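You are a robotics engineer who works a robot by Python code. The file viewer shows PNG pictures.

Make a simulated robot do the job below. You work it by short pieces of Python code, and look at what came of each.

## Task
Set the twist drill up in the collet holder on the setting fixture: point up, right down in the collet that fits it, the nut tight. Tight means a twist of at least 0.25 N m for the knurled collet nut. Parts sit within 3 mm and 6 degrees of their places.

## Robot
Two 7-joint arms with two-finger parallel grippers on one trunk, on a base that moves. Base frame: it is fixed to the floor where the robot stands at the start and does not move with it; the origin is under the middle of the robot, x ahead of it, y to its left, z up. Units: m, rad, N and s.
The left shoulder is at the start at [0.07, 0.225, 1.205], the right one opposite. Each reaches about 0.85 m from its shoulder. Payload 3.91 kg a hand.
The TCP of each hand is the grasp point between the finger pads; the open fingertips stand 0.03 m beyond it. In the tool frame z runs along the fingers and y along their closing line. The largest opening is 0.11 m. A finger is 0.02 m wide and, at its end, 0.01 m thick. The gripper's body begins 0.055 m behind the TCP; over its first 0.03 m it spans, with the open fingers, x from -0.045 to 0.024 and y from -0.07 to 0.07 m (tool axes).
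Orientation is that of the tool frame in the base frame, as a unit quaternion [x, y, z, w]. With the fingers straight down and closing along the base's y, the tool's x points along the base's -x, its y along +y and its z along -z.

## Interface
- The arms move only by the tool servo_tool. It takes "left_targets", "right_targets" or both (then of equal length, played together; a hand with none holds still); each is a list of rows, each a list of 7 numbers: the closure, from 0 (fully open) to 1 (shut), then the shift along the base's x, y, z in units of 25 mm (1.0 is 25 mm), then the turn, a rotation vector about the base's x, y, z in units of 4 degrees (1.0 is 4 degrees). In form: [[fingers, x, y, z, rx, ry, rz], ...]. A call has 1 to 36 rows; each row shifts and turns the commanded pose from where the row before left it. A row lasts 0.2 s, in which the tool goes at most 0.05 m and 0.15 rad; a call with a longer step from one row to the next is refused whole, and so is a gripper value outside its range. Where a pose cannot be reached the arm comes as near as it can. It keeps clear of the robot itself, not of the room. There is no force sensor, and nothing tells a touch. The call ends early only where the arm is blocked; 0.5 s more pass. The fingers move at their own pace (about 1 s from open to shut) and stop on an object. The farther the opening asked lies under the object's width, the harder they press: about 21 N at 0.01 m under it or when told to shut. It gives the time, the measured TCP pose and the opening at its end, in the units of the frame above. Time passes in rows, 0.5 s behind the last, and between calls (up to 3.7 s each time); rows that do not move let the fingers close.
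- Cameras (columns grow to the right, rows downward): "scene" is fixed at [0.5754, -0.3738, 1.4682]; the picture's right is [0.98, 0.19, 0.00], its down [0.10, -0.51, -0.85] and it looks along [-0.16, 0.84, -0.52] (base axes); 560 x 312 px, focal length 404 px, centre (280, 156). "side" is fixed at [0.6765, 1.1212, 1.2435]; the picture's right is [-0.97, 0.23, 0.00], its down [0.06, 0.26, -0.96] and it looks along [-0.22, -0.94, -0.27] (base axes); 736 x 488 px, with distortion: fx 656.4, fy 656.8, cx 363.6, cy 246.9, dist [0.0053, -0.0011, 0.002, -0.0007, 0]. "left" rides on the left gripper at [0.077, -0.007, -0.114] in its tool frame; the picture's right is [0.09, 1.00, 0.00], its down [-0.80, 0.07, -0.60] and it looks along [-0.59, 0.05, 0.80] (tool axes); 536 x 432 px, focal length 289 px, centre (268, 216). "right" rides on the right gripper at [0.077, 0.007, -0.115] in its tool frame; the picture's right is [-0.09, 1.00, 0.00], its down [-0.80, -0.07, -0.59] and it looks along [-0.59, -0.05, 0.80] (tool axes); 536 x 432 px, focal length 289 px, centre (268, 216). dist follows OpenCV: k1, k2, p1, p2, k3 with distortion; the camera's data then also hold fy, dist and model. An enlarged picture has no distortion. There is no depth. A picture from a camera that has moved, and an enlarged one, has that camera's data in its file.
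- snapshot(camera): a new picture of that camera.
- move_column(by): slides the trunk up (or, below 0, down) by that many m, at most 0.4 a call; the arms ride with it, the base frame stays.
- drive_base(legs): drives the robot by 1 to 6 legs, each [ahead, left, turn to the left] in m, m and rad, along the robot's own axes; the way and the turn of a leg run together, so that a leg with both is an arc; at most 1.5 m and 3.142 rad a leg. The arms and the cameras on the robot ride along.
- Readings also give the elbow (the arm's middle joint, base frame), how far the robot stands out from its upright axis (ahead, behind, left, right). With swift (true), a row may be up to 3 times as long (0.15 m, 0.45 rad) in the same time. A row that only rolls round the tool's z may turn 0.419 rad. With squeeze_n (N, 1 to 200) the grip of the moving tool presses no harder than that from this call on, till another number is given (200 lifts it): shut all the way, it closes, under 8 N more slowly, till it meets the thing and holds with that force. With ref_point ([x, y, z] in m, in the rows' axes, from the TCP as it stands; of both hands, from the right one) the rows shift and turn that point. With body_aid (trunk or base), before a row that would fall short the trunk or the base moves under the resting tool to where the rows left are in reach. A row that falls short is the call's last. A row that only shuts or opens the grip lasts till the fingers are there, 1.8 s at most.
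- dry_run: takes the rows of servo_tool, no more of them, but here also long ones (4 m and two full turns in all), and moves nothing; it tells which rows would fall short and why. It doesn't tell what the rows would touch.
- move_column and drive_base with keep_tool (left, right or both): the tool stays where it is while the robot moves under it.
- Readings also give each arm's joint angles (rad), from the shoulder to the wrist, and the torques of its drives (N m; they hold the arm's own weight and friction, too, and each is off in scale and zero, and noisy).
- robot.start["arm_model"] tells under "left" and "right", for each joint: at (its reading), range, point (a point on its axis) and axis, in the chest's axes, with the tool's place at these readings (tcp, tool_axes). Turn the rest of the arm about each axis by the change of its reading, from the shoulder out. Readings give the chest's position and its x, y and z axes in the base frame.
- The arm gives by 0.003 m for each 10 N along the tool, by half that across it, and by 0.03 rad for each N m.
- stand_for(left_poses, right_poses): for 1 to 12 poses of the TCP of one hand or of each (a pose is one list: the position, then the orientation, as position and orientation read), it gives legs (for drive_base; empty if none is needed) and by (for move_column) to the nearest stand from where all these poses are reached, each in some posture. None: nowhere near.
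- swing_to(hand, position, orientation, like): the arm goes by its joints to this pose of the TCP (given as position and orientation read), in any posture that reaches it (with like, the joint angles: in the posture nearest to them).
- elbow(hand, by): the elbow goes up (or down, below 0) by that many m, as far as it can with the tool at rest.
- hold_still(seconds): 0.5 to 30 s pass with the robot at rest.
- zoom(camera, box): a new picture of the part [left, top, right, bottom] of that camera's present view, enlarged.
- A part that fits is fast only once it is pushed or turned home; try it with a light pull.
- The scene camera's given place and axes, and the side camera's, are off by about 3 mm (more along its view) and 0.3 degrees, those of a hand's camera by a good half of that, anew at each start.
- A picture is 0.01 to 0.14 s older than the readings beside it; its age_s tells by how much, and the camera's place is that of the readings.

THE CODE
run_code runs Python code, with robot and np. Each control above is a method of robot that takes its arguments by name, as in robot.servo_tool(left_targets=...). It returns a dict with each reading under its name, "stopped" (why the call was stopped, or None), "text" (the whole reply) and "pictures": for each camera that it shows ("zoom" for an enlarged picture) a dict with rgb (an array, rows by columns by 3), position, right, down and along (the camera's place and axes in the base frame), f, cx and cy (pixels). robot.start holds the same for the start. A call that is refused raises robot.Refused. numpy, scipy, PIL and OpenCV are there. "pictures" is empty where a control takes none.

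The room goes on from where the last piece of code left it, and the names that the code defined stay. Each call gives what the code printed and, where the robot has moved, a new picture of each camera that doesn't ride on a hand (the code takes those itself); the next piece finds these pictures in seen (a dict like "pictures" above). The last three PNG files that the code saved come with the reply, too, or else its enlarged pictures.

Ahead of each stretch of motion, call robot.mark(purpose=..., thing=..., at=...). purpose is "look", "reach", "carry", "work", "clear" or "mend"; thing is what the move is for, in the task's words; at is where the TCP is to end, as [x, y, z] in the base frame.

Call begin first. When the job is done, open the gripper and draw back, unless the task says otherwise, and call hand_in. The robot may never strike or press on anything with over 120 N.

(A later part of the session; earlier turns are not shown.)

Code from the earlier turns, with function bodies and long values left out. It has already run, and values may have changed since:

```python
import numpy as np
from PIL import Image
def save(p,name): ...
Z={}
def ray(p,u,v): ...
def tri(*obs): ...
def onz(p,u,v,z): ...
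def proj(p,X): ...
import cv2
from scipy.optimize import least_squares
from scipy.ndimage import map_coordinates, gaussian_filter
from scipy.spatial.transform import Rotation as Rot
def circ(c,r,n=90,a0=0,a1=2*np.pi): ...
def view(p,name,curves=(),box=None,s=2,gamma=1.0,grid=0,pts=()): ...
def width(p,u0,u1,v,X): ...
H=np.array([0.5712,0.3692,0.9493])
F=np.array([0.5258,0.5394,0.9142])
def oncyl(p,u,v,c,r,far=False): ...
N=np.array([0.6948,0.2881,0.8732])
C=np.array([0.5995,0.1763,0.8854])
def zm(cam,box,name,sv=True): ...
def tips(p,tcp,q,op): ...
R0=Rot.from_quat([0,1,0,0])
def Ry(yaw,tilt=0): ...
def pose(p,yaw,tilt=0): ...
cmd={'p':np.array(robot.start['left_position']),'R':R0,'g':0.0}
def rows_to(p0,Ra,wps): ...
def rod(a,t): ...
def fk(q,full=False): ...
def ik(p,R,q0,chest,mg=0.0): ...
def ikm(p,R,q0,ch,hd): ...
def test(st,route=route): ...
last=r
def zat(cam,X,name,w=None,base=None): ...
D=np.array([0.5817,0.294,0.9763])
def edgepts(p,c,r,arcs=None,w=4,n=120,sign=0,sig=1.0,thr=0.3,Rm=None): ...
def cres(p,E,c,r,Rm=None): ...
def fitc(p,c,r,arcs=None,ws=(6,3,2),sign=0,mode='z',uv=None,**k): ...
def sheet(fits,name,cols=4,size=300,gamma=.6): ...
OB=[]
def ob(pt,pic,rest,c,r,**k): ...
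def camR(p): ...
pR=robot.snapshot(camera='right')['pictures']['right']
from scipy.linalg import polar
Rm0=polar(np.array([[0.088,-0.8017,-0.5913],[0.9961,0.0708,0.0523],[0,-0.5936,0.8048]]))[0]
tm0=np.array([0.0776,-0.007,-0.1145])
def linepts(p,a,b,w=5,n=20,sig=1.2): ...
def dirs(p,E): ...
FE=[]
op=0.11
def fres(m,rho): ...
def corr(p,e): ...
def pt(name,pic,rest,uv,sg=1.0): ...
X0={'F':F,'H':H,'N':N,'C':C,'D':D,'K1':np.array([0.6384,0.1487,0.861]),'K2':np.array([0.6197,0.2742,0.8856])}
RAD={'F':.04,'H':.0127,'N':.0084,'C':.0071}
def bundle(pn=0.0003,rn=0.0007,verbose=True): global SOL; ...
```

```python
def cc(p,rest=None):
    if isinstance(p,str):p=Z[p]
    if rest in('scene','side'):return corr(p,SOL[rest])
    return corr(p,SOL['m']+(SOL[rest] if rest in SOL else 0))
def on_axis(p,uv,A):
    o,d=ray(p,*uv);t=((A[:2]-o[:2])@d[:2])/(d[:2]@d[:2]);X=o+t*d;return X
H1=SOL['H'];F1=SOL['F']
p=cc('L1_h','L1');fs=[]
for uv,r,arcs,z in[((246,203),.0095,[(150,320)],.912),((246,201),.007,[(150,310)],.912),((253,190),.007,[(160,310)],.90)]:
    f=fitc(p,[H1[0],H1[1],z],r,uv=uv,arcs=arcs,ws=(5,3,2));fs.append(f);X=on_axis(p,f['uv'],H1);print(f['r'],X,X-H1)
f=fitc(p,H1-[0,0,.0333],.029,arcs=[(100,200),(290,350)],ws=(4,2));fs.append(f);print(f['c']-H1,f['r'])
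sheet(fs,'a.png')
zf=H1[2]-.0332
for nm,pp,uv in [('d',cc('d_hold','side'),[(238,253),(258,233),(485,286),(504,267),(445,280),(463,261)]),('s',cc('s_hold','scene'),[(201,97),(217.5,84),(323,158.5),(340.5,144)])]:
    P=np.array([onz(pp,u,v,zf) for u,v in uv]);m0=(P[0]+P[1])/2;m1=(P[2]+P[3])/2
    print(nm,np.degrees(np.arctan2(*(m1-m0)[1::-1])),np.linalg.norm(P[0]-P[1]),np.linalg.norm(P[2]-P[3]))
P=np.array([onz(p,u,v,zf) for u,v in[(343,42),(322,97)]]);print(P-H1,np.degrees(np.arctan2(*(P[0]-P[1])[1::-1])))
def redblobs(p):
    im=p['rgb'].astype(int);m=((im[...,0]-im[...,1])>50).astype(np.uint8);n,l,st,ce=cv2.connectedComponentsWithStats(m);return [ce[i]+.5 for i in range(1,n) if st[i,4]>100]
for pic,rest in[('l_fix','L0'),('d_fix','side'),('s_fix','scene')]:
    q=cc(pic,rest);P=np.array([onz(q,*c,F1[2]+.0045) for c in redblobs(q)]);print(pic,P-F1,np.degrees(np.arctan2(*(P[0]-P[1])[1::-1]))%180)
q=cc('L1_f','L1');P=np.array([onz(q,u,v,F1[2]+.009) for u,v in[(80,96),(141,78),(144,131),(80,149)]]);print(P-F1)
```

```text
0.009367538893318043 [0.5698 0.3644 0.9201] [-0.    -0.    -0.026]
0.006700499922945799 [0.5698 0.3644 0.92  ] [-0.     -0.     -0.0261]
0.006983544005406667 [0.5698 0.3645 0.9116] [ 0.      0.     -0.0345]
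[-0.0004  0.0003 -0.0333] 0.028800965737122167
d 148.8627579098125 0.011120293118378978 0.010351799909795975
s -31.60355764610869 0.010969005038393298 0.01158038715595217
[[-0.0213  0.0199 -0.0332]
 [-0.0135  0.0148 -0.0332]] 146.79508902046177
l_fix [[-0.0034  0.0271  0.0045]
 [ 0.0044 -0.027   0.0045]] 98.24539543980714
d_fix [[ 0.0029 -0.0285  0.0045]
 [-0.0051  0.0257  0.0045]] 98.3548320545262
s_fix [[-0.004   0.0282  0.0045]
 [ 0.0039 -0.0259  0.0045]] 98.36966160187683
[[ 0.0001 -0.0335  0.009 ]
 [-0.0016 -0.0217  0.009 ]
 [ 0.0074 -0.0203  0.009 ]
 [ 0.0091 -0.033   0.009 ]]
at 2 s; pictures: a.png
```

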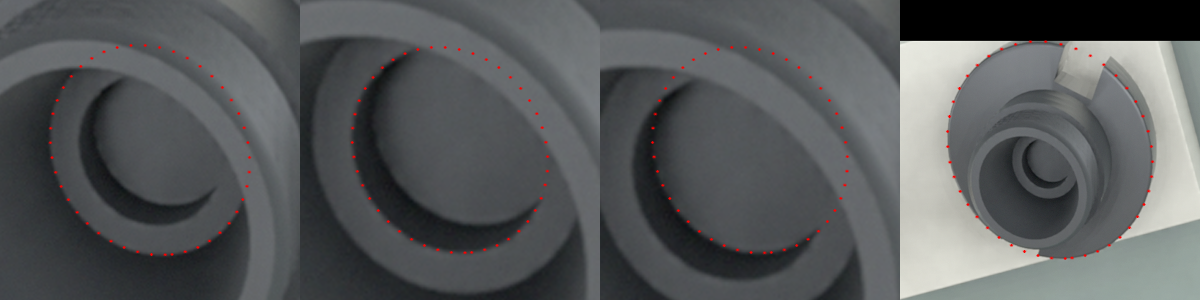

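```python
from scipy.spatial.transform import Slerp
LOG=[]
def cur(verbose=True):
    global B
    B=robot.snapshot(camera='left')['pictures']['left']
    R=polar(camR(B))[0]@Rm0.T;p=B['position']-R@tm0
    e=(Rot.from_matrix(R)*R0.inv()).as_euler('zyx',degrees=True)
    if verbose:print('cam tcp',p,'yaw,tilt',np.round(e,2),'| read',last['left_position'],'open',last['left_opening'],'| cmd',cmd['p'],np.round((cmd['R']*R0.inv()).as_euler('zyx',degrees=True),2))
    return p,Rot.from_matrix(R)
def mj(t):return t*t*(3-2*t)
def path(wps,R=None,g=None,v=0.025,blend=0.03,wmax=7.0,n=None,rspan=(0,1),gspan=(0,1),roll=None):
    P=[cmd['p']]+[np.array(w,float) for w in wps]
    pts=[P[0]]
    for i in range(1,len(P)-1):
        a=P[i]-P[i-1];b=P[i+1]-P[i];la=np.linalg.norm(a);lb=np.linalg.norm(b);bl=blend[i-1] if np.ndim(blend) else blend
        A=P[i]-a/la*min(bl,la*(1 if i==1 else .5));Bq=P[i]+b/lb*min(bl,lb*(1 if i==len(P)-2 else .5))
        for t in np.linspace(0,1,20):pts.append((1-t)**2*A+2*t*(1-t)*P[i]+t*t*Bq)
    pts.append(P[-1]);pts=np.array(pts);s=np.r_[0,np.cumsum(np.linalg.norm(np.diff(pts,axis=0),axis=1))];L=s[-1]
    rv=np.zeros(3) if R is None else (R*cmd['R'].inv()).as_rotvec(degrees=True)
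    if roll is not None:rv=np.array([0,0,roll],float)
    if n is None:n=int(max(2,np.ceil(1.5*L/v),np.ceil(1.5*np.linalg.norm(rv)/wmax/(rspan[1]-rspan[0]))))
    out=[];g1=cmd['g'] if g is None else g
    for k in range(1,n+1):
        u=mj(k/n);p=np.array([np.interp(u*L,s,pts[:,j]) for j in range(3)]) if L>0 else P[0]
        ur=mj(np.clip((k/n-rspan[0])/(rspan[1]-rspan[0]),0,1));ug=np.clip((k/n-gspan[0])/(gspan[1]-gspan[0]),0,1)
        out.append((p,Rot.from_rotvec(rv*ur,degrees=True)*cmd['R'],cmd['g']+(g1-cmd['g'])*ug))
    return out
def torows(tr):
    rows=[];p0,Ra=cmd['p'],cmd['R']
    for p,R,g in tr:
        rows.append([float(np.clip(g,0,1))]+[float(x) for x in (p-p0)/.025]+[float(x) for x in (R*Ra.inv()).as_rotvec(degrees=True)/4]);p0,Ra=p,R
    return rows
def go(tr,check=True,quiet=False,**k):
    global last
    rows=torows(tr)
    if check:
        t=robot.dry_run(left_targets=rows)['text']
        if 'every row' not in t:raise RuntimeError(t)
    last=robot.servo_tool(left_targets=rows,**k);cmd.update(p=tr[-1][0],R=tr[-1][1],g=tr[-1][2])
    if not quiet or last['stopped']:print(len(rows),'rows; t',last['time_s'],'stopped',last['stopped'],'q',last['left_joint angles'],'tau',last['left_joint torques'])
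    LOG.append((dict(cmd),{a:b for a,b in last.items() if a!='pictures'}))
    return last
def clo(w):return 1-w/0.11
p,R=cur();cmd.update(p=p,R=R,g=0.0)
YH=-11.3
robot.mark(purpose='reach',thing='collet holder',at=[float(H1[0]),float(H1[1]),0.946])
go(path([[H1[0],H1[1],1.03],[H1[0],H1[1],0.946]],R=Ry(YH),g=clo(.06),gspan=(0,.6),blend=.04))
cur();print(last['pictures'].keys())
Z['L2']=B;save(B,'a.png')
```

```text
cam tcp [0.5817 0.4215 1.115 ] yaw,tilt [-11.31   0.19  -0.14] | read [0.5818, 0.4216, 1.1148] open 0.1099 | cmd [0.3396 0.5124 1.1155] [ 0.  0. -0.]
12 rows; t 6.1 stopped None q [0.075, 2.059, -0.401, 2.084, -1.063, 0.278, 2.04] tau [7.94, 11.59, 6.06, -2.1, -0.03, 0.06, 0.25]
cam tcp [0.5688 0.3629 0.9472] yaw,tilt [-11.26   0.14  -0.08] | read [0.5687, 0.3634, 0.9464] open 0.0602 | cmd [0.5698 0.3644 0.946 ] [-11.3   0.   -0. ]
dict_keys([])
at 6 s; pictures: scene, side, a.png
```

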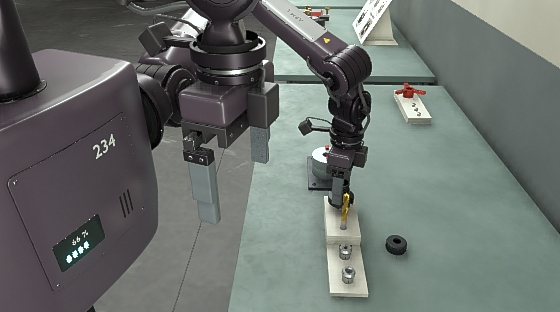

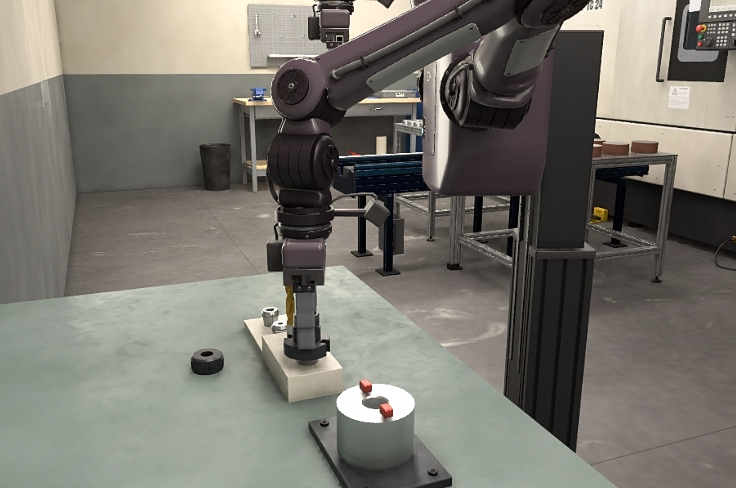

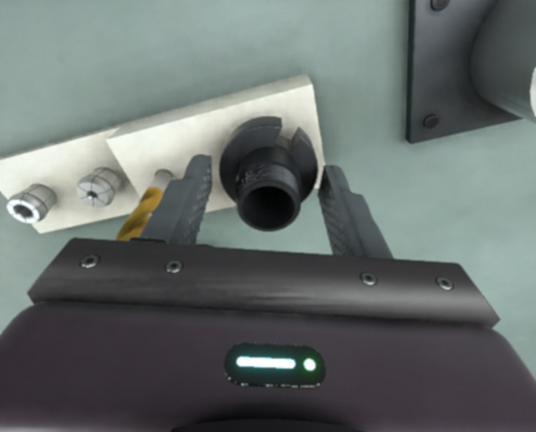

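```python
def toolpose(p):
    R=polar(camR(p))[0]@Rm0.T;return p['position']-R@tm0,R
def intool(p,X):
    t,R=toolpose(p);return R.T@(X-t)
def addob(ptn,pic,rest,r,c=None,**k):
    q=cc(pic,rest);c=SOL[ptn] if c is None else c
    return ob(ptn,pic,rest,c,r,uv=proj(q,c),**k)
zat('left',H1,'L2_h',base=B);zat('left',H1-[0.005,0,.03],'L2_fl',w=130,base=B);zat('left',SOL['C'],'L2_c',base=B)
f1=addob('H','L2_h','L2',.01275,sign=1,ws=(8,4,2));f2=addob('C','L2_c','L2',.0071,ws=(5,3,2))
sheet([f1,f2],'a.png',cols=2,size=400)
bundle(verbose=False)
q=cc('L2_h','L2');f=fitc(q,SOL['H'],.01275,mode='xyz',sign=1,ws=(3,2));print(f['c'],f['rms'])
q=cc('L2_h');f=fitc(q,SOL['H'],.01275,mode='xyz',sign=1,ws=(6,3,2));print('in tool',intool(B,f['c']))
view(cc('L2_fl','L2'),'b.png',[circ(SOL['H']-[0,0,.0332],.029)],s=2,gamma=.5,grid=40)
zat('side',H1-[0,0,.02],'d2');view(cc('d2','side'),'c.png',tips(None,toolpose(B)[0],Rot.from_matrix(toolpose(B)[1]).as_quat(),.06),s=1.5,gamma=.6)
```

```text
H L2_h [0.5705 0.3634 0.9461] 0.0127 0.82 27
C L2_c [0.5977 0.1719 0.8821] 0.00674 0.55 43
scene [-2.24  2.79  5.02 -2.3   1.1   4.28] +- [1.72 2.08 2.42 2.09 1.83 2.25]
side [-0.49  0.69  1.33 -0.91  0.56 -2.98] +- [1.18 1.46 2.17 1.74 1.48 2.15]
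m [ 0.88 -0.64 -0.13 -1.13  0.29 -1.54] +- [0.31 0.31 0.37 1.76 1.74 1.03]
rho 1.02 +- 0.26
L0 [-0.86 -0.24 -0.12  0.53 -1.91  0.1 ] +- [0.77 0.7  0.81 1.68 1.85 2.1 ]
L1 [ 0.11  0.11  0.01  0.01 -0.12  0.47] +- [0.26 0.27 0.27 0.65 0.63 0.64]
L2 [-0.01 -0.06 -0.02 -0.18  0.3  -0.58] +- [0.26 0.27 0.28 0.69 0.67 0.67]
F [524.58 534.78 910.35] +- [0.41 0.43 0.79]
H [569.85 364.42 946.37] +- [0.37 0.27 0.66]
N [693.37 285.04 869.19] +- [0.66 0.48 0.87]
C [597.79 172.94 882.17] +- [0.53 0.66 0.87]
D [580.56 289.99 972.8 ] +- [0.44 0.47 0.69]
K1 [636.76 146.54 857.73] +- [0.65 0.79 1.  ]
K2 [618.63 270.62 882.23] +- [0.54 0.52 0.88]
rF 39.98 +- 0.12
rH 12.69 +- 0.05
rN 8.41 +- 0.07
rC 7.02 +- 0.07
finger res mm 0.034 cost 17.00021818350253
[0.5701 0.3645 0.946 ] 0.7109588771101834
in tool [-0.0012  0.0017  0.0015]
at 6 s; pictures: a.png, b.png, c.png
```

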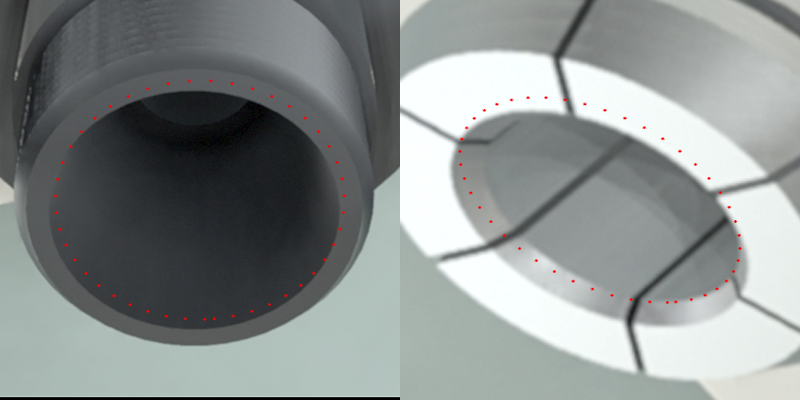

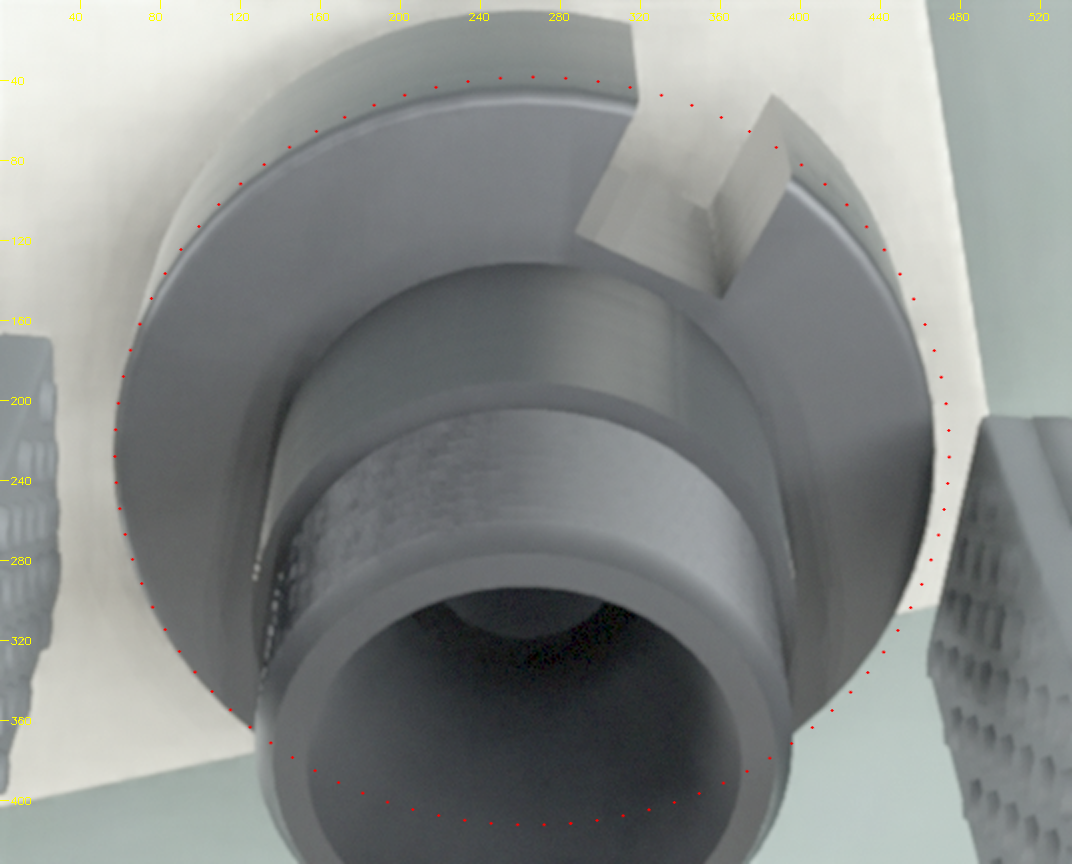

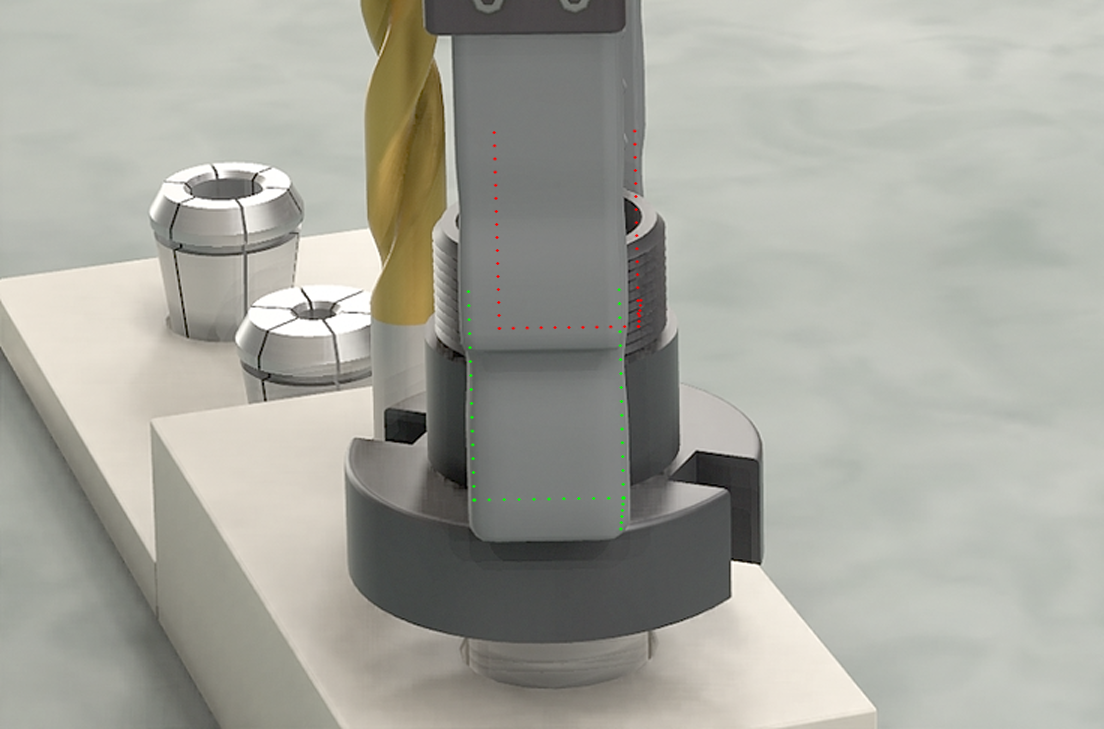

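```python
del OB[-2:]
def coarse(p,c,r,W=30,sign=0,arcs=None,sig=1.5,cap=None):
    g=gaussian_filter(p['rgb'].astype(float).mean(2),sig);gy,gx=np.gradient(g)
    q=proj(p,circ(c,r,121)[:-1]);qc=proj(p,np.array(c));tg=np.roll(q,-1,0)-np.roll(q,1,0);nr=np.c_[tg[:,1],-tg[:,0]];nr/=np.linalg.norm(nr,axis=1)[:,None];nr*=np.sign(((q-qc)*nr).sum(1))[:,None]
    if arcs:
        ang=np.degrees(np.arctan2(-(q-qc)[:,1],(q-qc)[:,0]))%360;m=np.array([any(((x-a)%360)<=((b-a)%360 or 360) for a,b in arcs) for x in ang]);q=q[m];nr=nr[m]
    dx,dy=np.meshgrid(np.arange(-W,W+1),np.arange(-W,W+1));X=q[:,0]+dx[...,None]-.5;Y=q[:,1]+dy[...,None]-.5
    d=map_coordinates(gx,[Y,X],order=1)*nr[:,0]+map_coordinates(gy,[Y,X],order=1)*nr[:,1]
    d=np.abs(d) if sign==0 else np.maximum(d*sign,0)
    s=np.sqrt(d).sum(-1);k=np.unravel_index(np.argmax(s),s.shape);return qc+[dx[k],dy[k]]
def addob(ptn,pic,rest,r,c=None,W=30,**k):
    q=cc(pic,rest);c=SOL[ptn] if c is None else c
    uv=coarse(q,c,r,W,k.get('sign',0),k.get('arcs'));k.setdefault('ws',(4,3,2))
    return ob(ptn,pic,rest,c,r,uv=uv,**k)
f1=addob('H','L2_h','L2',.01275,sign=1);f2=addob('C','L2_c','L2',.0071,sign=1)
sheet([f1,f2],'a.png',cols=2,size=400)
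bundle(pn=.0005)
def find(pic,c,r,rest=None,W=30,mode='xyz',**k):
    q=cc(pic,rest);uv=coarse(q,c,r,W,k.get('sign',0),k.get('arcs'));k.setdefault('ws',(4,3,2))
    return fitc(q,c,r,uv=uv,mode=mode,**k)
f=find('L2_h',SOL['H'],.01275,sign=1);print(f['c'],f['rms'],'in tool',intool(B,f['c']))
```

```text
H L2_h [0.5714 0.3628 0.9464] 0.0128 0.13 114
C L2_c [0.5988 0.1712 0.8822] 0.00714 0.14 119
   F s_fix [0.2 0.1] 0.4
   F d_fix [-0.2 -0. ] -0.2
   F l_fix [-0.1 -0. ] -0.2
   F L1_f [ 0.1 -0.2] 0.1
   H s_hold [ 0.3 -0.2] -0.2
   H d_hold [ 0.1 -0.1] 0.0
   H L1_h [-0.2  0.3] -0.0
   N s_col [-0.5 -0.1] -0.0
   N d_col [-0.1  0.3] 0.1
   N L1_n [-0.1  0.3] -0.1
   C s_col [-0.2  0.3] 0.1
   C d_hold [-0.2 -0.2] 0.1
   C L1_c [ 0.3 -0.5] -0.3
   D s_hold [-0.8 -0.1] 0.0
   D d_col [0.1 0.3] 0.0
   D L1_d [-0.1  0.9] 0.0
   K1 s2 [ 0.5 -0.3] 0.0
   K1 d_col [0.1 0.3] 0.0
   K1 L1_c [-0.2 -0. ] 0.0
   K2 s2 [1.8 0.4] 0.0
   K2 d_col [ 0.3 -0.3] 0.0
   K2 L1_d [ 0.1 -0.3] 0.0
   H L2_h [ 0.1 -0.2] 0.1
   C L2_c [-0.   0.2] 0.1
scene [-1.91  2.18  4.17 -3.22  1.15  3.44] +- [1.74 2.11 2.97 2.12 1.84 2.36]
side [-0.56  0.7   0.74 -0.7   0.05 -2.14] +- [1.25 1.55 2.64 1.81 1.53 2.31]
m [ 0.94 -0.77 -0.15 -2.02 -0.02 -1.84] +- [0.34 0.35 0.37 2.06 1.86 1.06]
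rho 1.02 +- 0.26
L0 [-1.45 -0.3  -0.22  0.23 -1.1   0.06] +- [0.96 0.94 1.18 1.88 1.99 2.1 ]
L1 [-0.07  0.5   0.07 -0.13  0.09  0.18] +- [0.39 0.46 0.42 0.67 0.64 0.61]
L2 [ 0.25 -0.39 -0.11 -0.05 -0.   -0.36] +- [0.41 0.45 0.43 0.68 0.66 0.64]
F [525.08 534.51 910.26] +- [0.53 0.59 0.97]
H [570.39 364.09 946.47] +- [0.52 0.41 0.83]
N [694.11 284.7  869.38] +- [0.86 0.64 1.1 ]
C [598.51 172.55 882.36] +- [0.69 0.9  1.07]
D [581.12 289.67 972.97] +- [0.58 0.61 0.82]
K1 [637.52 146.1  857.95] +- [0.82 1.03 1.21]
K2 [619.31 270.25 882.38] +- [0.71 0.68 1.08]
rF 40.01 +- 0.14
rH 12.75 +- 0.05
rN 8.41 +- 0.07
rC 7.13 +- 0.05
finger res mm 0.032 cost 8.248369742392965
[0.5707 0.3638 0.9467] 0.093596814119458 in tool [-0.0017  0.0012  0.0005]
at 6 s; pictures: a.png
```

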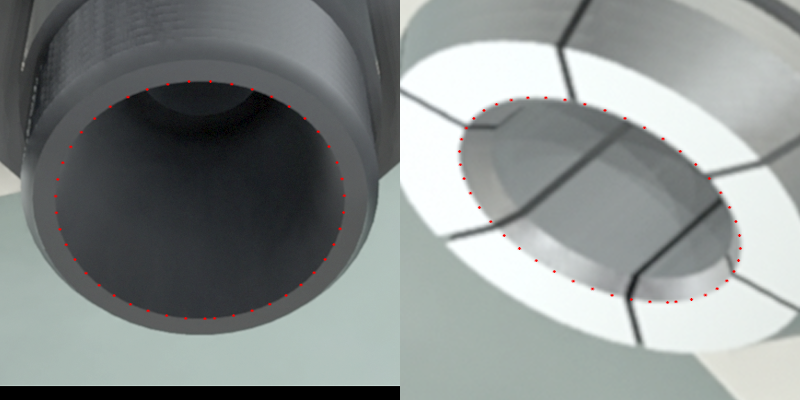

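```python
t,Rt=toolpose(B);d=Rt@np.array([-0.0017,0.0012,0]);d[2]=-0.0005
tr=path([cmd['p']+d],n=2,g=clo(.048))
tr+=[(tr[-1][0],tr[-1][1],1.0)]
go(tr);cur()
zat('left',SOL['H'],'L3_h',base=B)
f=find('L3_h',SOL['H'],.01275,sign=1);print(f['c'],f['rms'],'in tool',intool(B,f['c']))
zat('left',SOL['H']-[0.005,0,.03],'L3_fl',w=130,base=B)
view(cc('L3_fl'),'b.png',[circ(f['c']-[0,0,.0332],.029)],s=2,gamma=.5,grid=40)
```

```text
3 rows; t 7.2 stopped None q [0.073, 2.056, -0.401, 2.079, -1.059, 0.274, 2.037] tau [7.39, 11.71, 6.32, -2.57, 0.08, -0.14, 0.2]
cam tcp [0.5708 0.3645 0.9471] yaw,tilt [-11.17  -0.19  -0.12] | read [0.5697, 0.3646, 0.9464] open 0.0321 | cmd [0.5717 0.3653 0.9455] [-11.3   0.   -0. ]
[0.5708 0.3646 0.9473] 0.10632324842168539 in tool [ 0.      0.0001 -0.0003]
at 7 s; pictures: scene, side, b.png
```

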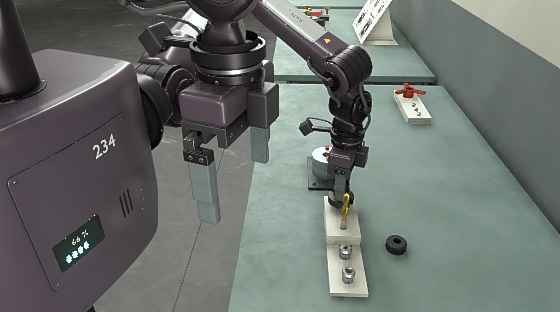

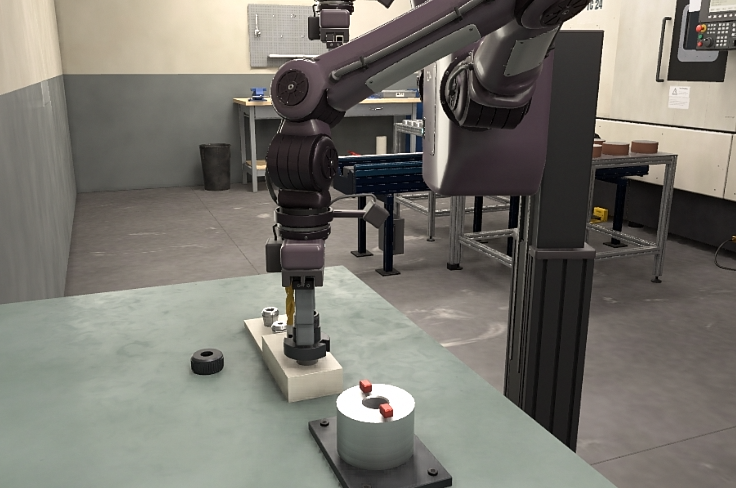

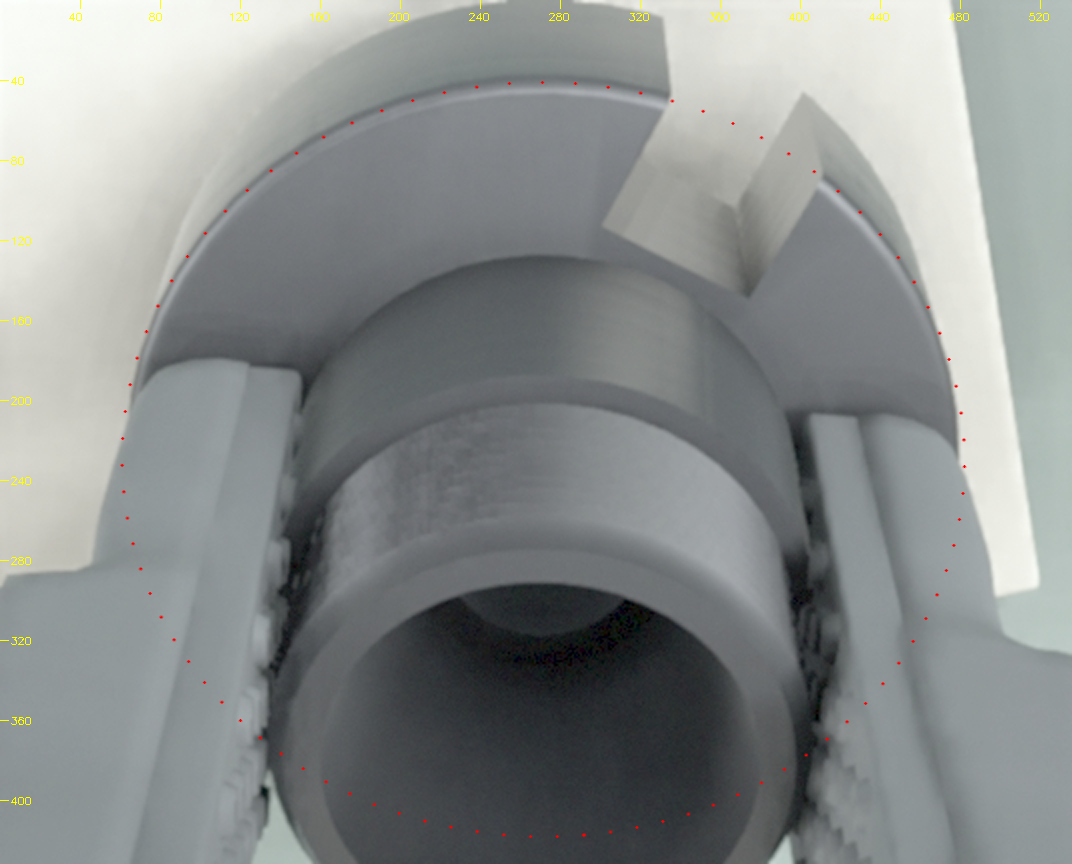

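```python
F1=SOL['F'].copy();H1=SOL['H'].copy();p0=cmd['p'].copy();dF=F1-H1
tgt=np.array([p0[0]+dF[0],p0[1]+dF[1],p0[2]+0.071])
robot.mark(purpose='carry',thing='collet holder',at=[float(F1[0]),float(F1[1]),0.959])
tr=path([p0+[0,0,.092],[tgt[0],tgt[1],p0[2]+.092],tgt],R=Ry(YH-50.2),blend=[.04,.02],v=.022,rspan=(.33,.9))
go(tr);cur();save(B,'a.png')
Fh=F1+[0,0,.02]
zat('side',Fh,'d4',w=160);zat('scene',Fh,'s4')
save(Z['d4'],'b.png');view(Z['s4'],'c.png',s=2)
```

```text
19 rows; t 11.4 stopped None q [0.3, 2.323, -0.85, 1.799, -0.963, 0.593, 0.679] tau [5.07, 15.27, 6.88, -6.05, 0.1, -0.04, 0.28]
cam tcp [0.5259 0.5341 1.0185] yaw,tilt [-61.37  -0.28  -0.09] | read [0.5245, 0.5347, 1.017] open 0.0321 | cmd [0.5264 0.5357 1.0165] [-61.5   0.   -0. ]
at 11 s; pictures: scene, side, a.png, b.png, c.png
```

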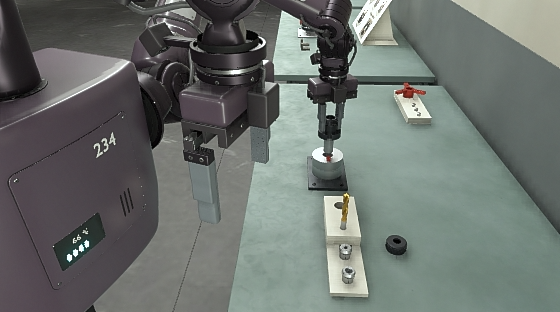

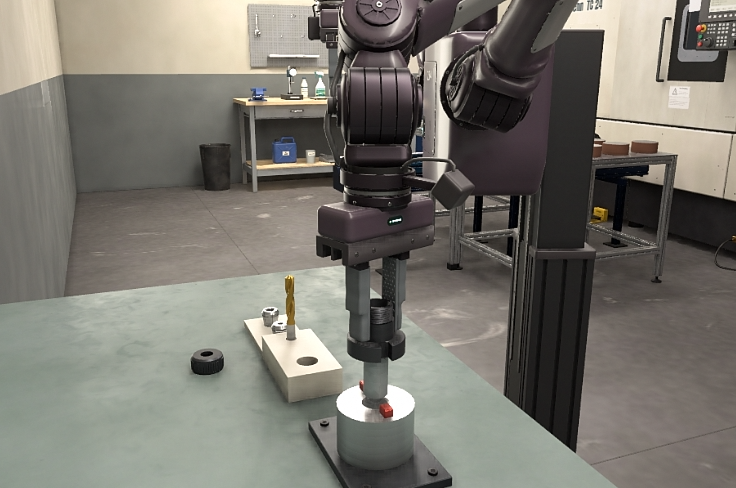

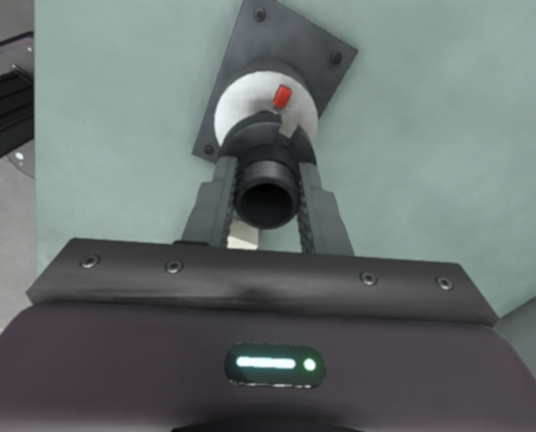

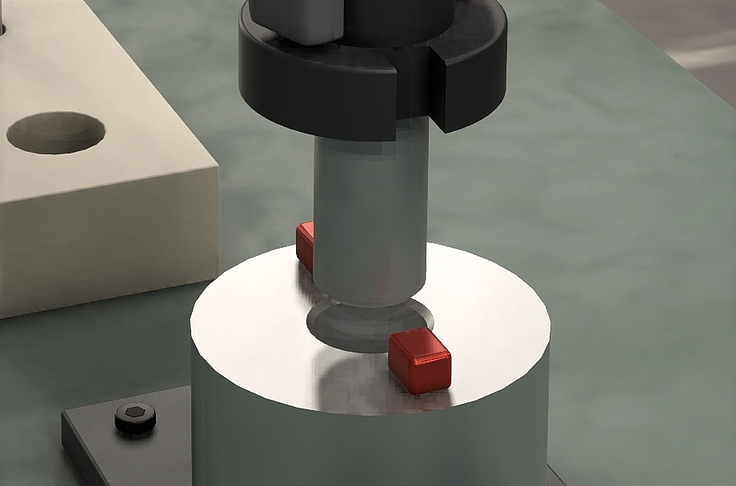

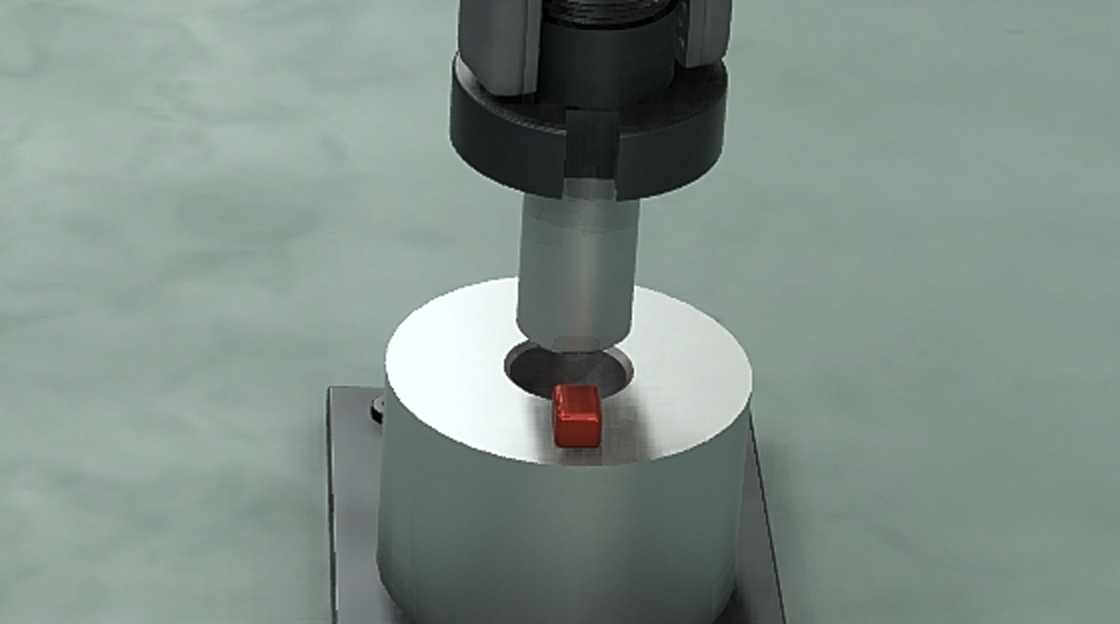

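```python
zat('left',F1,'L4_f',w=130,base=B);t,Rt=toolpose(B);zat('left',t,'L4_h',base=B);zat('left',F1+[0,.02,.03],'L4_k',base=B)
f1=addob('F','L4_f','L4',.04,arcs=[(350,210)],sign=-1)
bundle(pn=.0005,verbose=False)
F1=SOL['F'].copy()
fh=find('L4_h',t,.01275,rest='L4',sign=1);print('holder top - F',fh['c']-F1, 'in tool',intool(B,find('L4_h',t,.01275,sign=1)['c']))
def sil(p,A,r,z0,z1,w=8,n=12):
    # sideways offset of a vertical cylinder from axis A, seen from p
    out=[]
    for z in np.linspace(z0,z1,n):
        c=np.array([A[0],A[1],z]);v=c-p['position'];s=np.array([v[1],-v[0],0]);s/=np.linalg.norm(s)
        e=[]
        for k in(-1,1):
            S=np.arange(-w,w,.1)*(v@p['along'])/p['f'];X=c+np.outer(k*r+S,s);q=proj(p,X)
            g=gaussian_filter(p['rgb'].astype(float),(1,1,0));vv=np.stack([map_coordinates(g[...,j],[q[:,1]-.5,q[:,0]-.5],order=3,prefilter=False) for j in range(3)],1)
            e.append(k*r+S[np.argmax(np.linalg.norm(np.gradient(vv,axis=0),axis=1))])
        out.append((z,(e[0]+e[1])/2,(e[1]-e[0])))
    return s[:2],np.array(out)
for pic,rest in[('d4','side'),('s4','scene')]:
    s,o=sil(cc(pic,rest),F1,.012,.927,.957,n=7);print(pic,s);print(np.round(o*1000,2).T)
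    s,o=sil(cc(pic,rest),F1,.029,.972,.982,n=4);print(np.round(o*1000,2).T)
sheet([f1,fh],'a.png',cols=2,size=400)
view(cc('L4_k','L4'),'b.png',s=2,gamma=.6,grid=40)
view(cc('d4','side'),'c.png',box=[300,20,540,160],s=4,gamma=.5,grid=20)
```

```text
F L4_f [0.5257 0.5324 0.9103] 0.04011 0.29 61
scene [-1.86  1.88  6.14 -3.14  1.49  3.58] +- [1.72 2.08 2.73 2.08 1.78 2.35]
side [-0.95  0.38  3.21 -0.53  0.24 -1.94] +- [1.21 1.45 2.11 1.77 1.52 2.23]
m [ 1.06 -0.75 -0.16 -1.87 -0.76 -1.84] +- [0.33 0.34 0.37 2.01 1.81 1.05]
rho 1.02 +- 0.26
L0 [-1.81  0.23  0.12 -0.18 -1.32  0.08] +- [0.95 0.9  1.13 1.86 2.04 2.1 ]
L1 [-0.25  0.62  0.33 -0.25  0.05  0.18] +- [0.36 0.43 0.41 0.68 0.64 0.61]
L2 [ 0.13  0.01 -0.23 -0.14 -0.09 -0.31] +- [0.4  0.37 0.41 0.68 0.66 0.63]
L4 [-0.21 -0.67 -0.21  0.28 -0.09 -0.03] +- [0.39 0.47 0.45 0.71 0.69 0.7 ]
F [525.29 533.88 911.09] +- [0.4  0.42 0.77]
H [570.4  363.97 947.18] +- [0.42 0.4  0.69]
N [693.73 284.7  870.34] +- [0.7  0.63 0.94]
C [598.38 172.87 883.28] +- [0.61 0.86 0.92]
D [581.08 289.75 973.6 ] +- [0.5  0.6  0.72]
K1 [637.27 146.46 858.94] +- [0.72 0.99 1.06]
K2 [619.15 270.33 883.29] +- [0.6  0.67 0.92]
rF 39.89 +- 0.12
rH 12.71 +- 0.05
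rN 8.39 +- 0.07
rC 7.11 +- 0.05
finger res mm 0.036 cost 10.357694648367389
holder top - F [-0.      0.0009  0.1076] in tool [ 0.0003  0.0001 -0.0005]
d4 [-0.968  0.251]
[[927.   932.   937.   942.   947.   952.   957.  ]
 [ -0.23  -0.13  -0.13  -0.1   -0.07  -0.02   0.9 ]
 [ 24.99  24.88  24.88  24.94  24.92  24.92  23.11]]
[[972.   975.33 978.67 982.  ]
 [  0.09   0.11   0.11   0.5 ]
 [ 57.87  57.91  57.91  57.27]]
s4 [0.9986 0.0525]
[[927.   932.   937.   942.   947.   952.   957.  ]
 [  0.35   0.3    0.35   0.22   0.26   0.26  -2.22]
 [ 24.7   24.87  24.78  24.78  24.77  24.77  25.2 ]]
[[972.   975.33 978.67 982.  ]
 [  0.11   0.08   0.08  -0.04]
 [ 57.7   57.75  57.66  57.75]]
at 11 s; pictures: a.png, b.png, c.png
```

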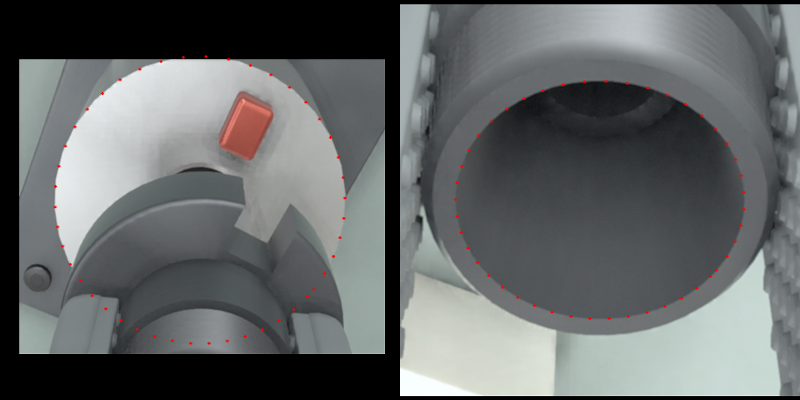

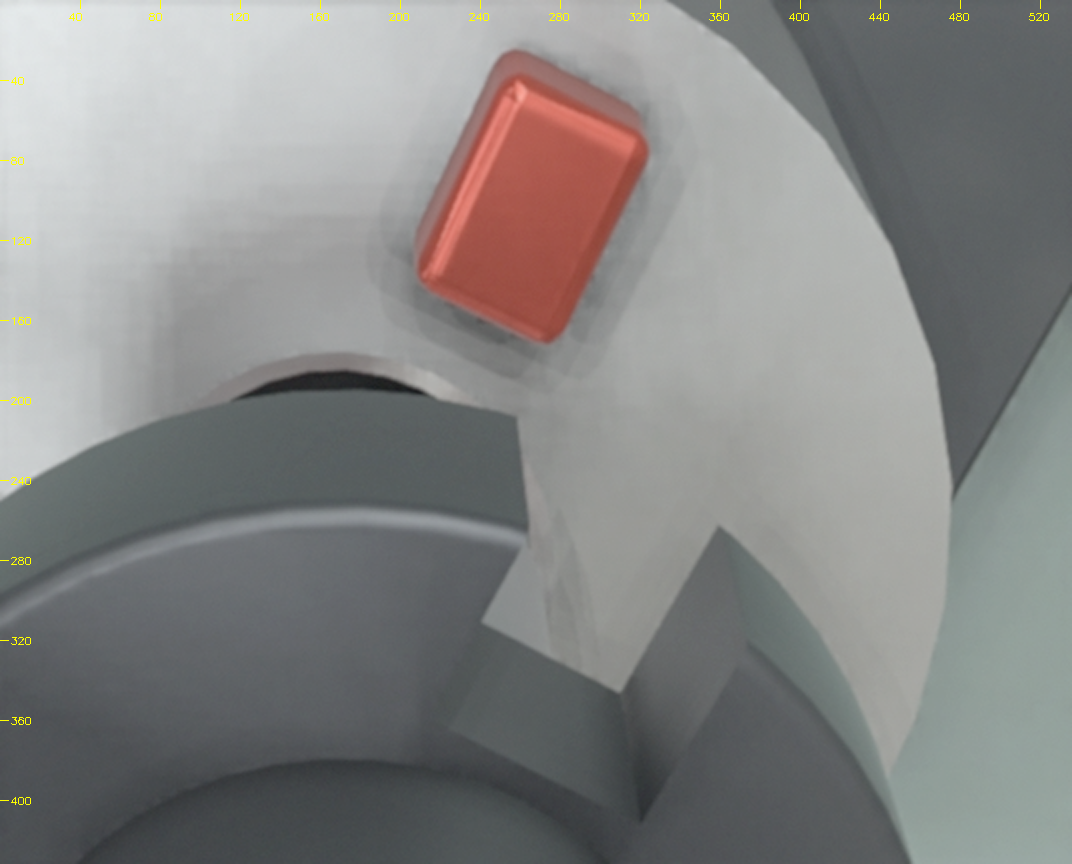

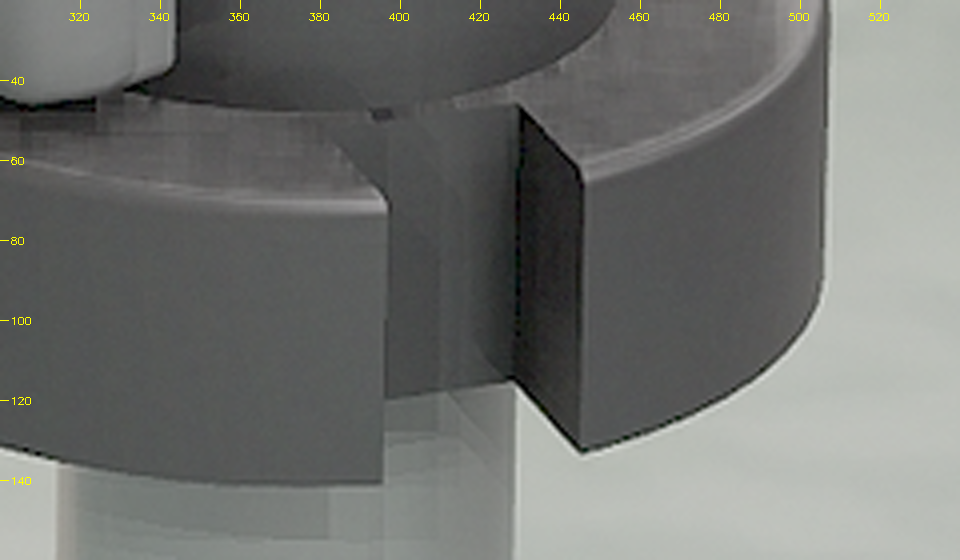

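```python
A=F1+[0.0001,0.0008,0]
q=cc('d4','side');P=np.array([oncyl(q,u,v,A,.029) for u,v in[(395.7,140.5),(445.5,133)]]);m=P.mean(0)-A;print(P-A,np.degrees(np.arctan2(m[1],m[0])))
zb=P[:,2].mean()
q=cc('L4_k','L4');P=np.array([onz(q,u,v,zb) for u,v in[(258.5,208),(360,262),(241,311),(310,346)]]);print(P-A);m=P[:2].mean(0)-A;print(np.degrees(np.arctan2(m[1],m[0])),np.linalg.norm(P[0]-P[1]),zb-F1[2])
P=np.array([onz(q,u,v,F1[2]+.009) for u,v in[(268,108)]]);m=P[0]-F1;print(m,np.degrees(np.arctan2(m[1],m[0])))
```

```text
[[ 0.0024  0.0289  0.0578]
 [-0.0086  0.0277  0.0577]] 96.24246544384468
[[-0.0086  0.0276  0.0578]
 [ 0.0025  0.0289  0.0578]
 [-0.0043  0.0186  0.0578]
 [ 0.0034  0.0195  0.0578]]
96.17569037751178 0.011095961157538808 0.05776137295373929
[-0.0039  0.0271  0.009 ] 98.1212938057454
at 11 s; pictures: none, as the robot has not moved
```

```python
p0=cmd['p'].copy();a=p0+[-.0002,-.0007,-.004];e=a.copy();e[2]=p0[2]-.0578-.0012
tr=path([a,e],R=Ry(YH-50.2+2.1),n=11,blend=.003,rspan=(0,.4))
go(tr);t,_=cur()
zat('side',F1+[0,0,.025],'d5',w=140);save(Z['d5'],'b.png')
zat('left',t,'L5_h',base=B);zat('left',F1+[0,0,.005],'L5_f',w=170,base=B);save(Z['L5_f'],'a.png')
fh=find('L5_h',t,.01275,sign=1);print('holder top - F',fh['c']-F1,'in tool',intool(B,fh['c']))
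```

```text
11 rows; t 13.9 stopped None q [0.291, 2.203, -0.915, 1.785, -0.902, 0.478, 0.735] tau [5.85, 15.22, 6.04, -4.89, 0.27, -0.29, 0.24]
cam tcp [0.5264 0.5342 0.9597] yaw,tilt [-59.24  -0.01  -0.36] | read [0.5261, 0.5339, 0.959] open 0.0321 | cmd [0.5262 0.535  0.9575] [-59.4   0.   -0. ]
holder top - F [0.0012 0.0004 0.049 ] in tool [ 0.      0.     -0.0003]
at 14 s; pictures: scene, side, b.png, a.png
```

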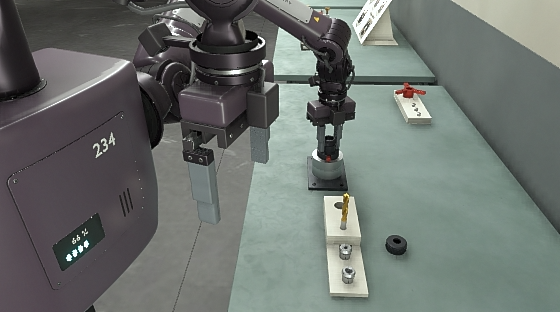

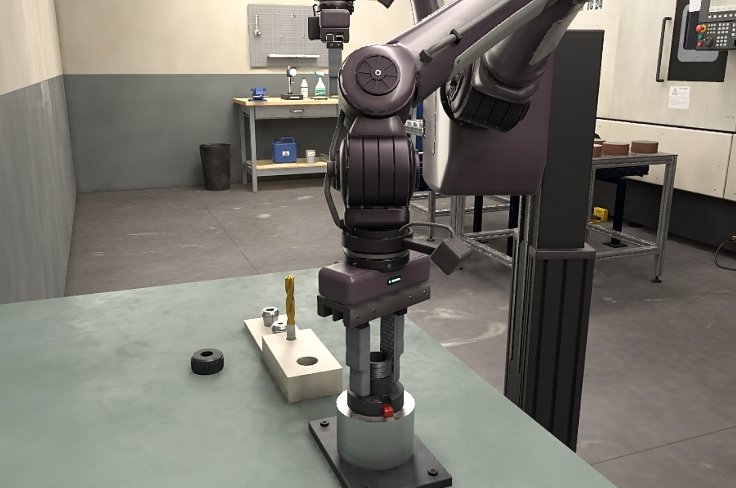

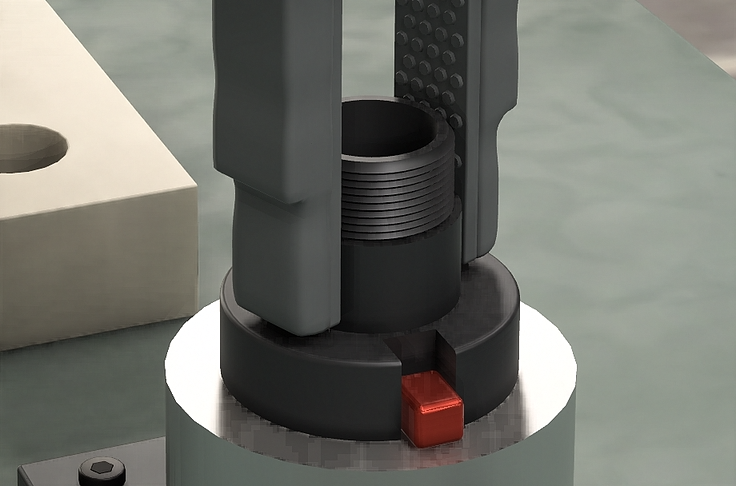

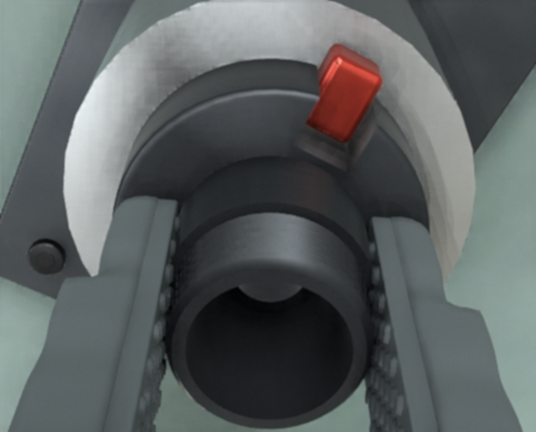

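```python
OFF=np.array([0.0007,0.0011,-0.0014])   # commanded minus reached
C1=SOL['C'].copy();p0=cmd['p'].copy();YC=-25
robot.mark(purpose='clear',thing='collet holder',at=[float(p0[0]),float(p0[1]),1.03])
go([(p0,cmd['R'],clo(.052))],check=False)
tg=np.array([C1[0],C1[1],C1[2]-0.010+0.03])+OFF
robot.mark(purpose='reach',thing='collet that fits the drill',at=[float(x) for x in tg-OFF])
tr=path([[p0[0],p0[1],1.04],[tg[0],tg[1],1.04],tg],R=Ry(YC),g=clo(.046),blend=[.035,.06],v=.04,rspan=(.25,.8),gspan=(.3,.7))
go(tr);t,_=cur();save(B,'a.png')
zat('left',C1,'L6_c',base=B)
f=find('L6_c',C1,.0071,sign=1);print(f['c'],f['rms'],'in tool',intool(B,f['c']))
zat('side',F1+[0,0,.03],'d6');zat('scene',F1+[0,0,.03],'s6')
f2=addob('H2','d6','side',.01272,c=F1+[0,0,.049],sign=1);f3=addob('H2','s6','scene',.01272,c=F1+[0,0,.049],sign=1)
sheet([f,f2,f3],'b.png',cols=3,size=400);save(Z['d6'],'c.png')
```

```text
1 rows; t 15.2 stopped None q [0.29, 2.199, -0.915, 1.784, -0.902, 0.478, 0.733] tau [4.17, 14.26, 5.66, -4.14, 0.01, 0.05, 0.19]
21 rows; t 20.0 stopped None q [-0.813, 2.332, 0.461, 2.115, -0.897, 0.178, 2.417] tau [12.53, 3.89, 5.61, -1.88, 0.15, 0.1, 0.27]
cam tcp [0.5977 0.1727 0.9035] yaw,tilt [-24.98  -0.12  -0.  ] | read [0.5967, 0.173, 0.9023] open 0.0464 | cmd [0.5991 0.174  0.9019] [-25.   0.  -0.]
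[0.598  0.1752 0.8839] 0.9378368645237568 in tool [0.0009 0.0024 0.0196]
H2 d6 [0.5243 0.5319 0.9601] 0.01286 0.07 120
H2 s6 [0.5203 0.5223 0.9601] 0.01299 0.63 75
at 20 s; pictures: scene, side, a.png, b.png, c.png
```

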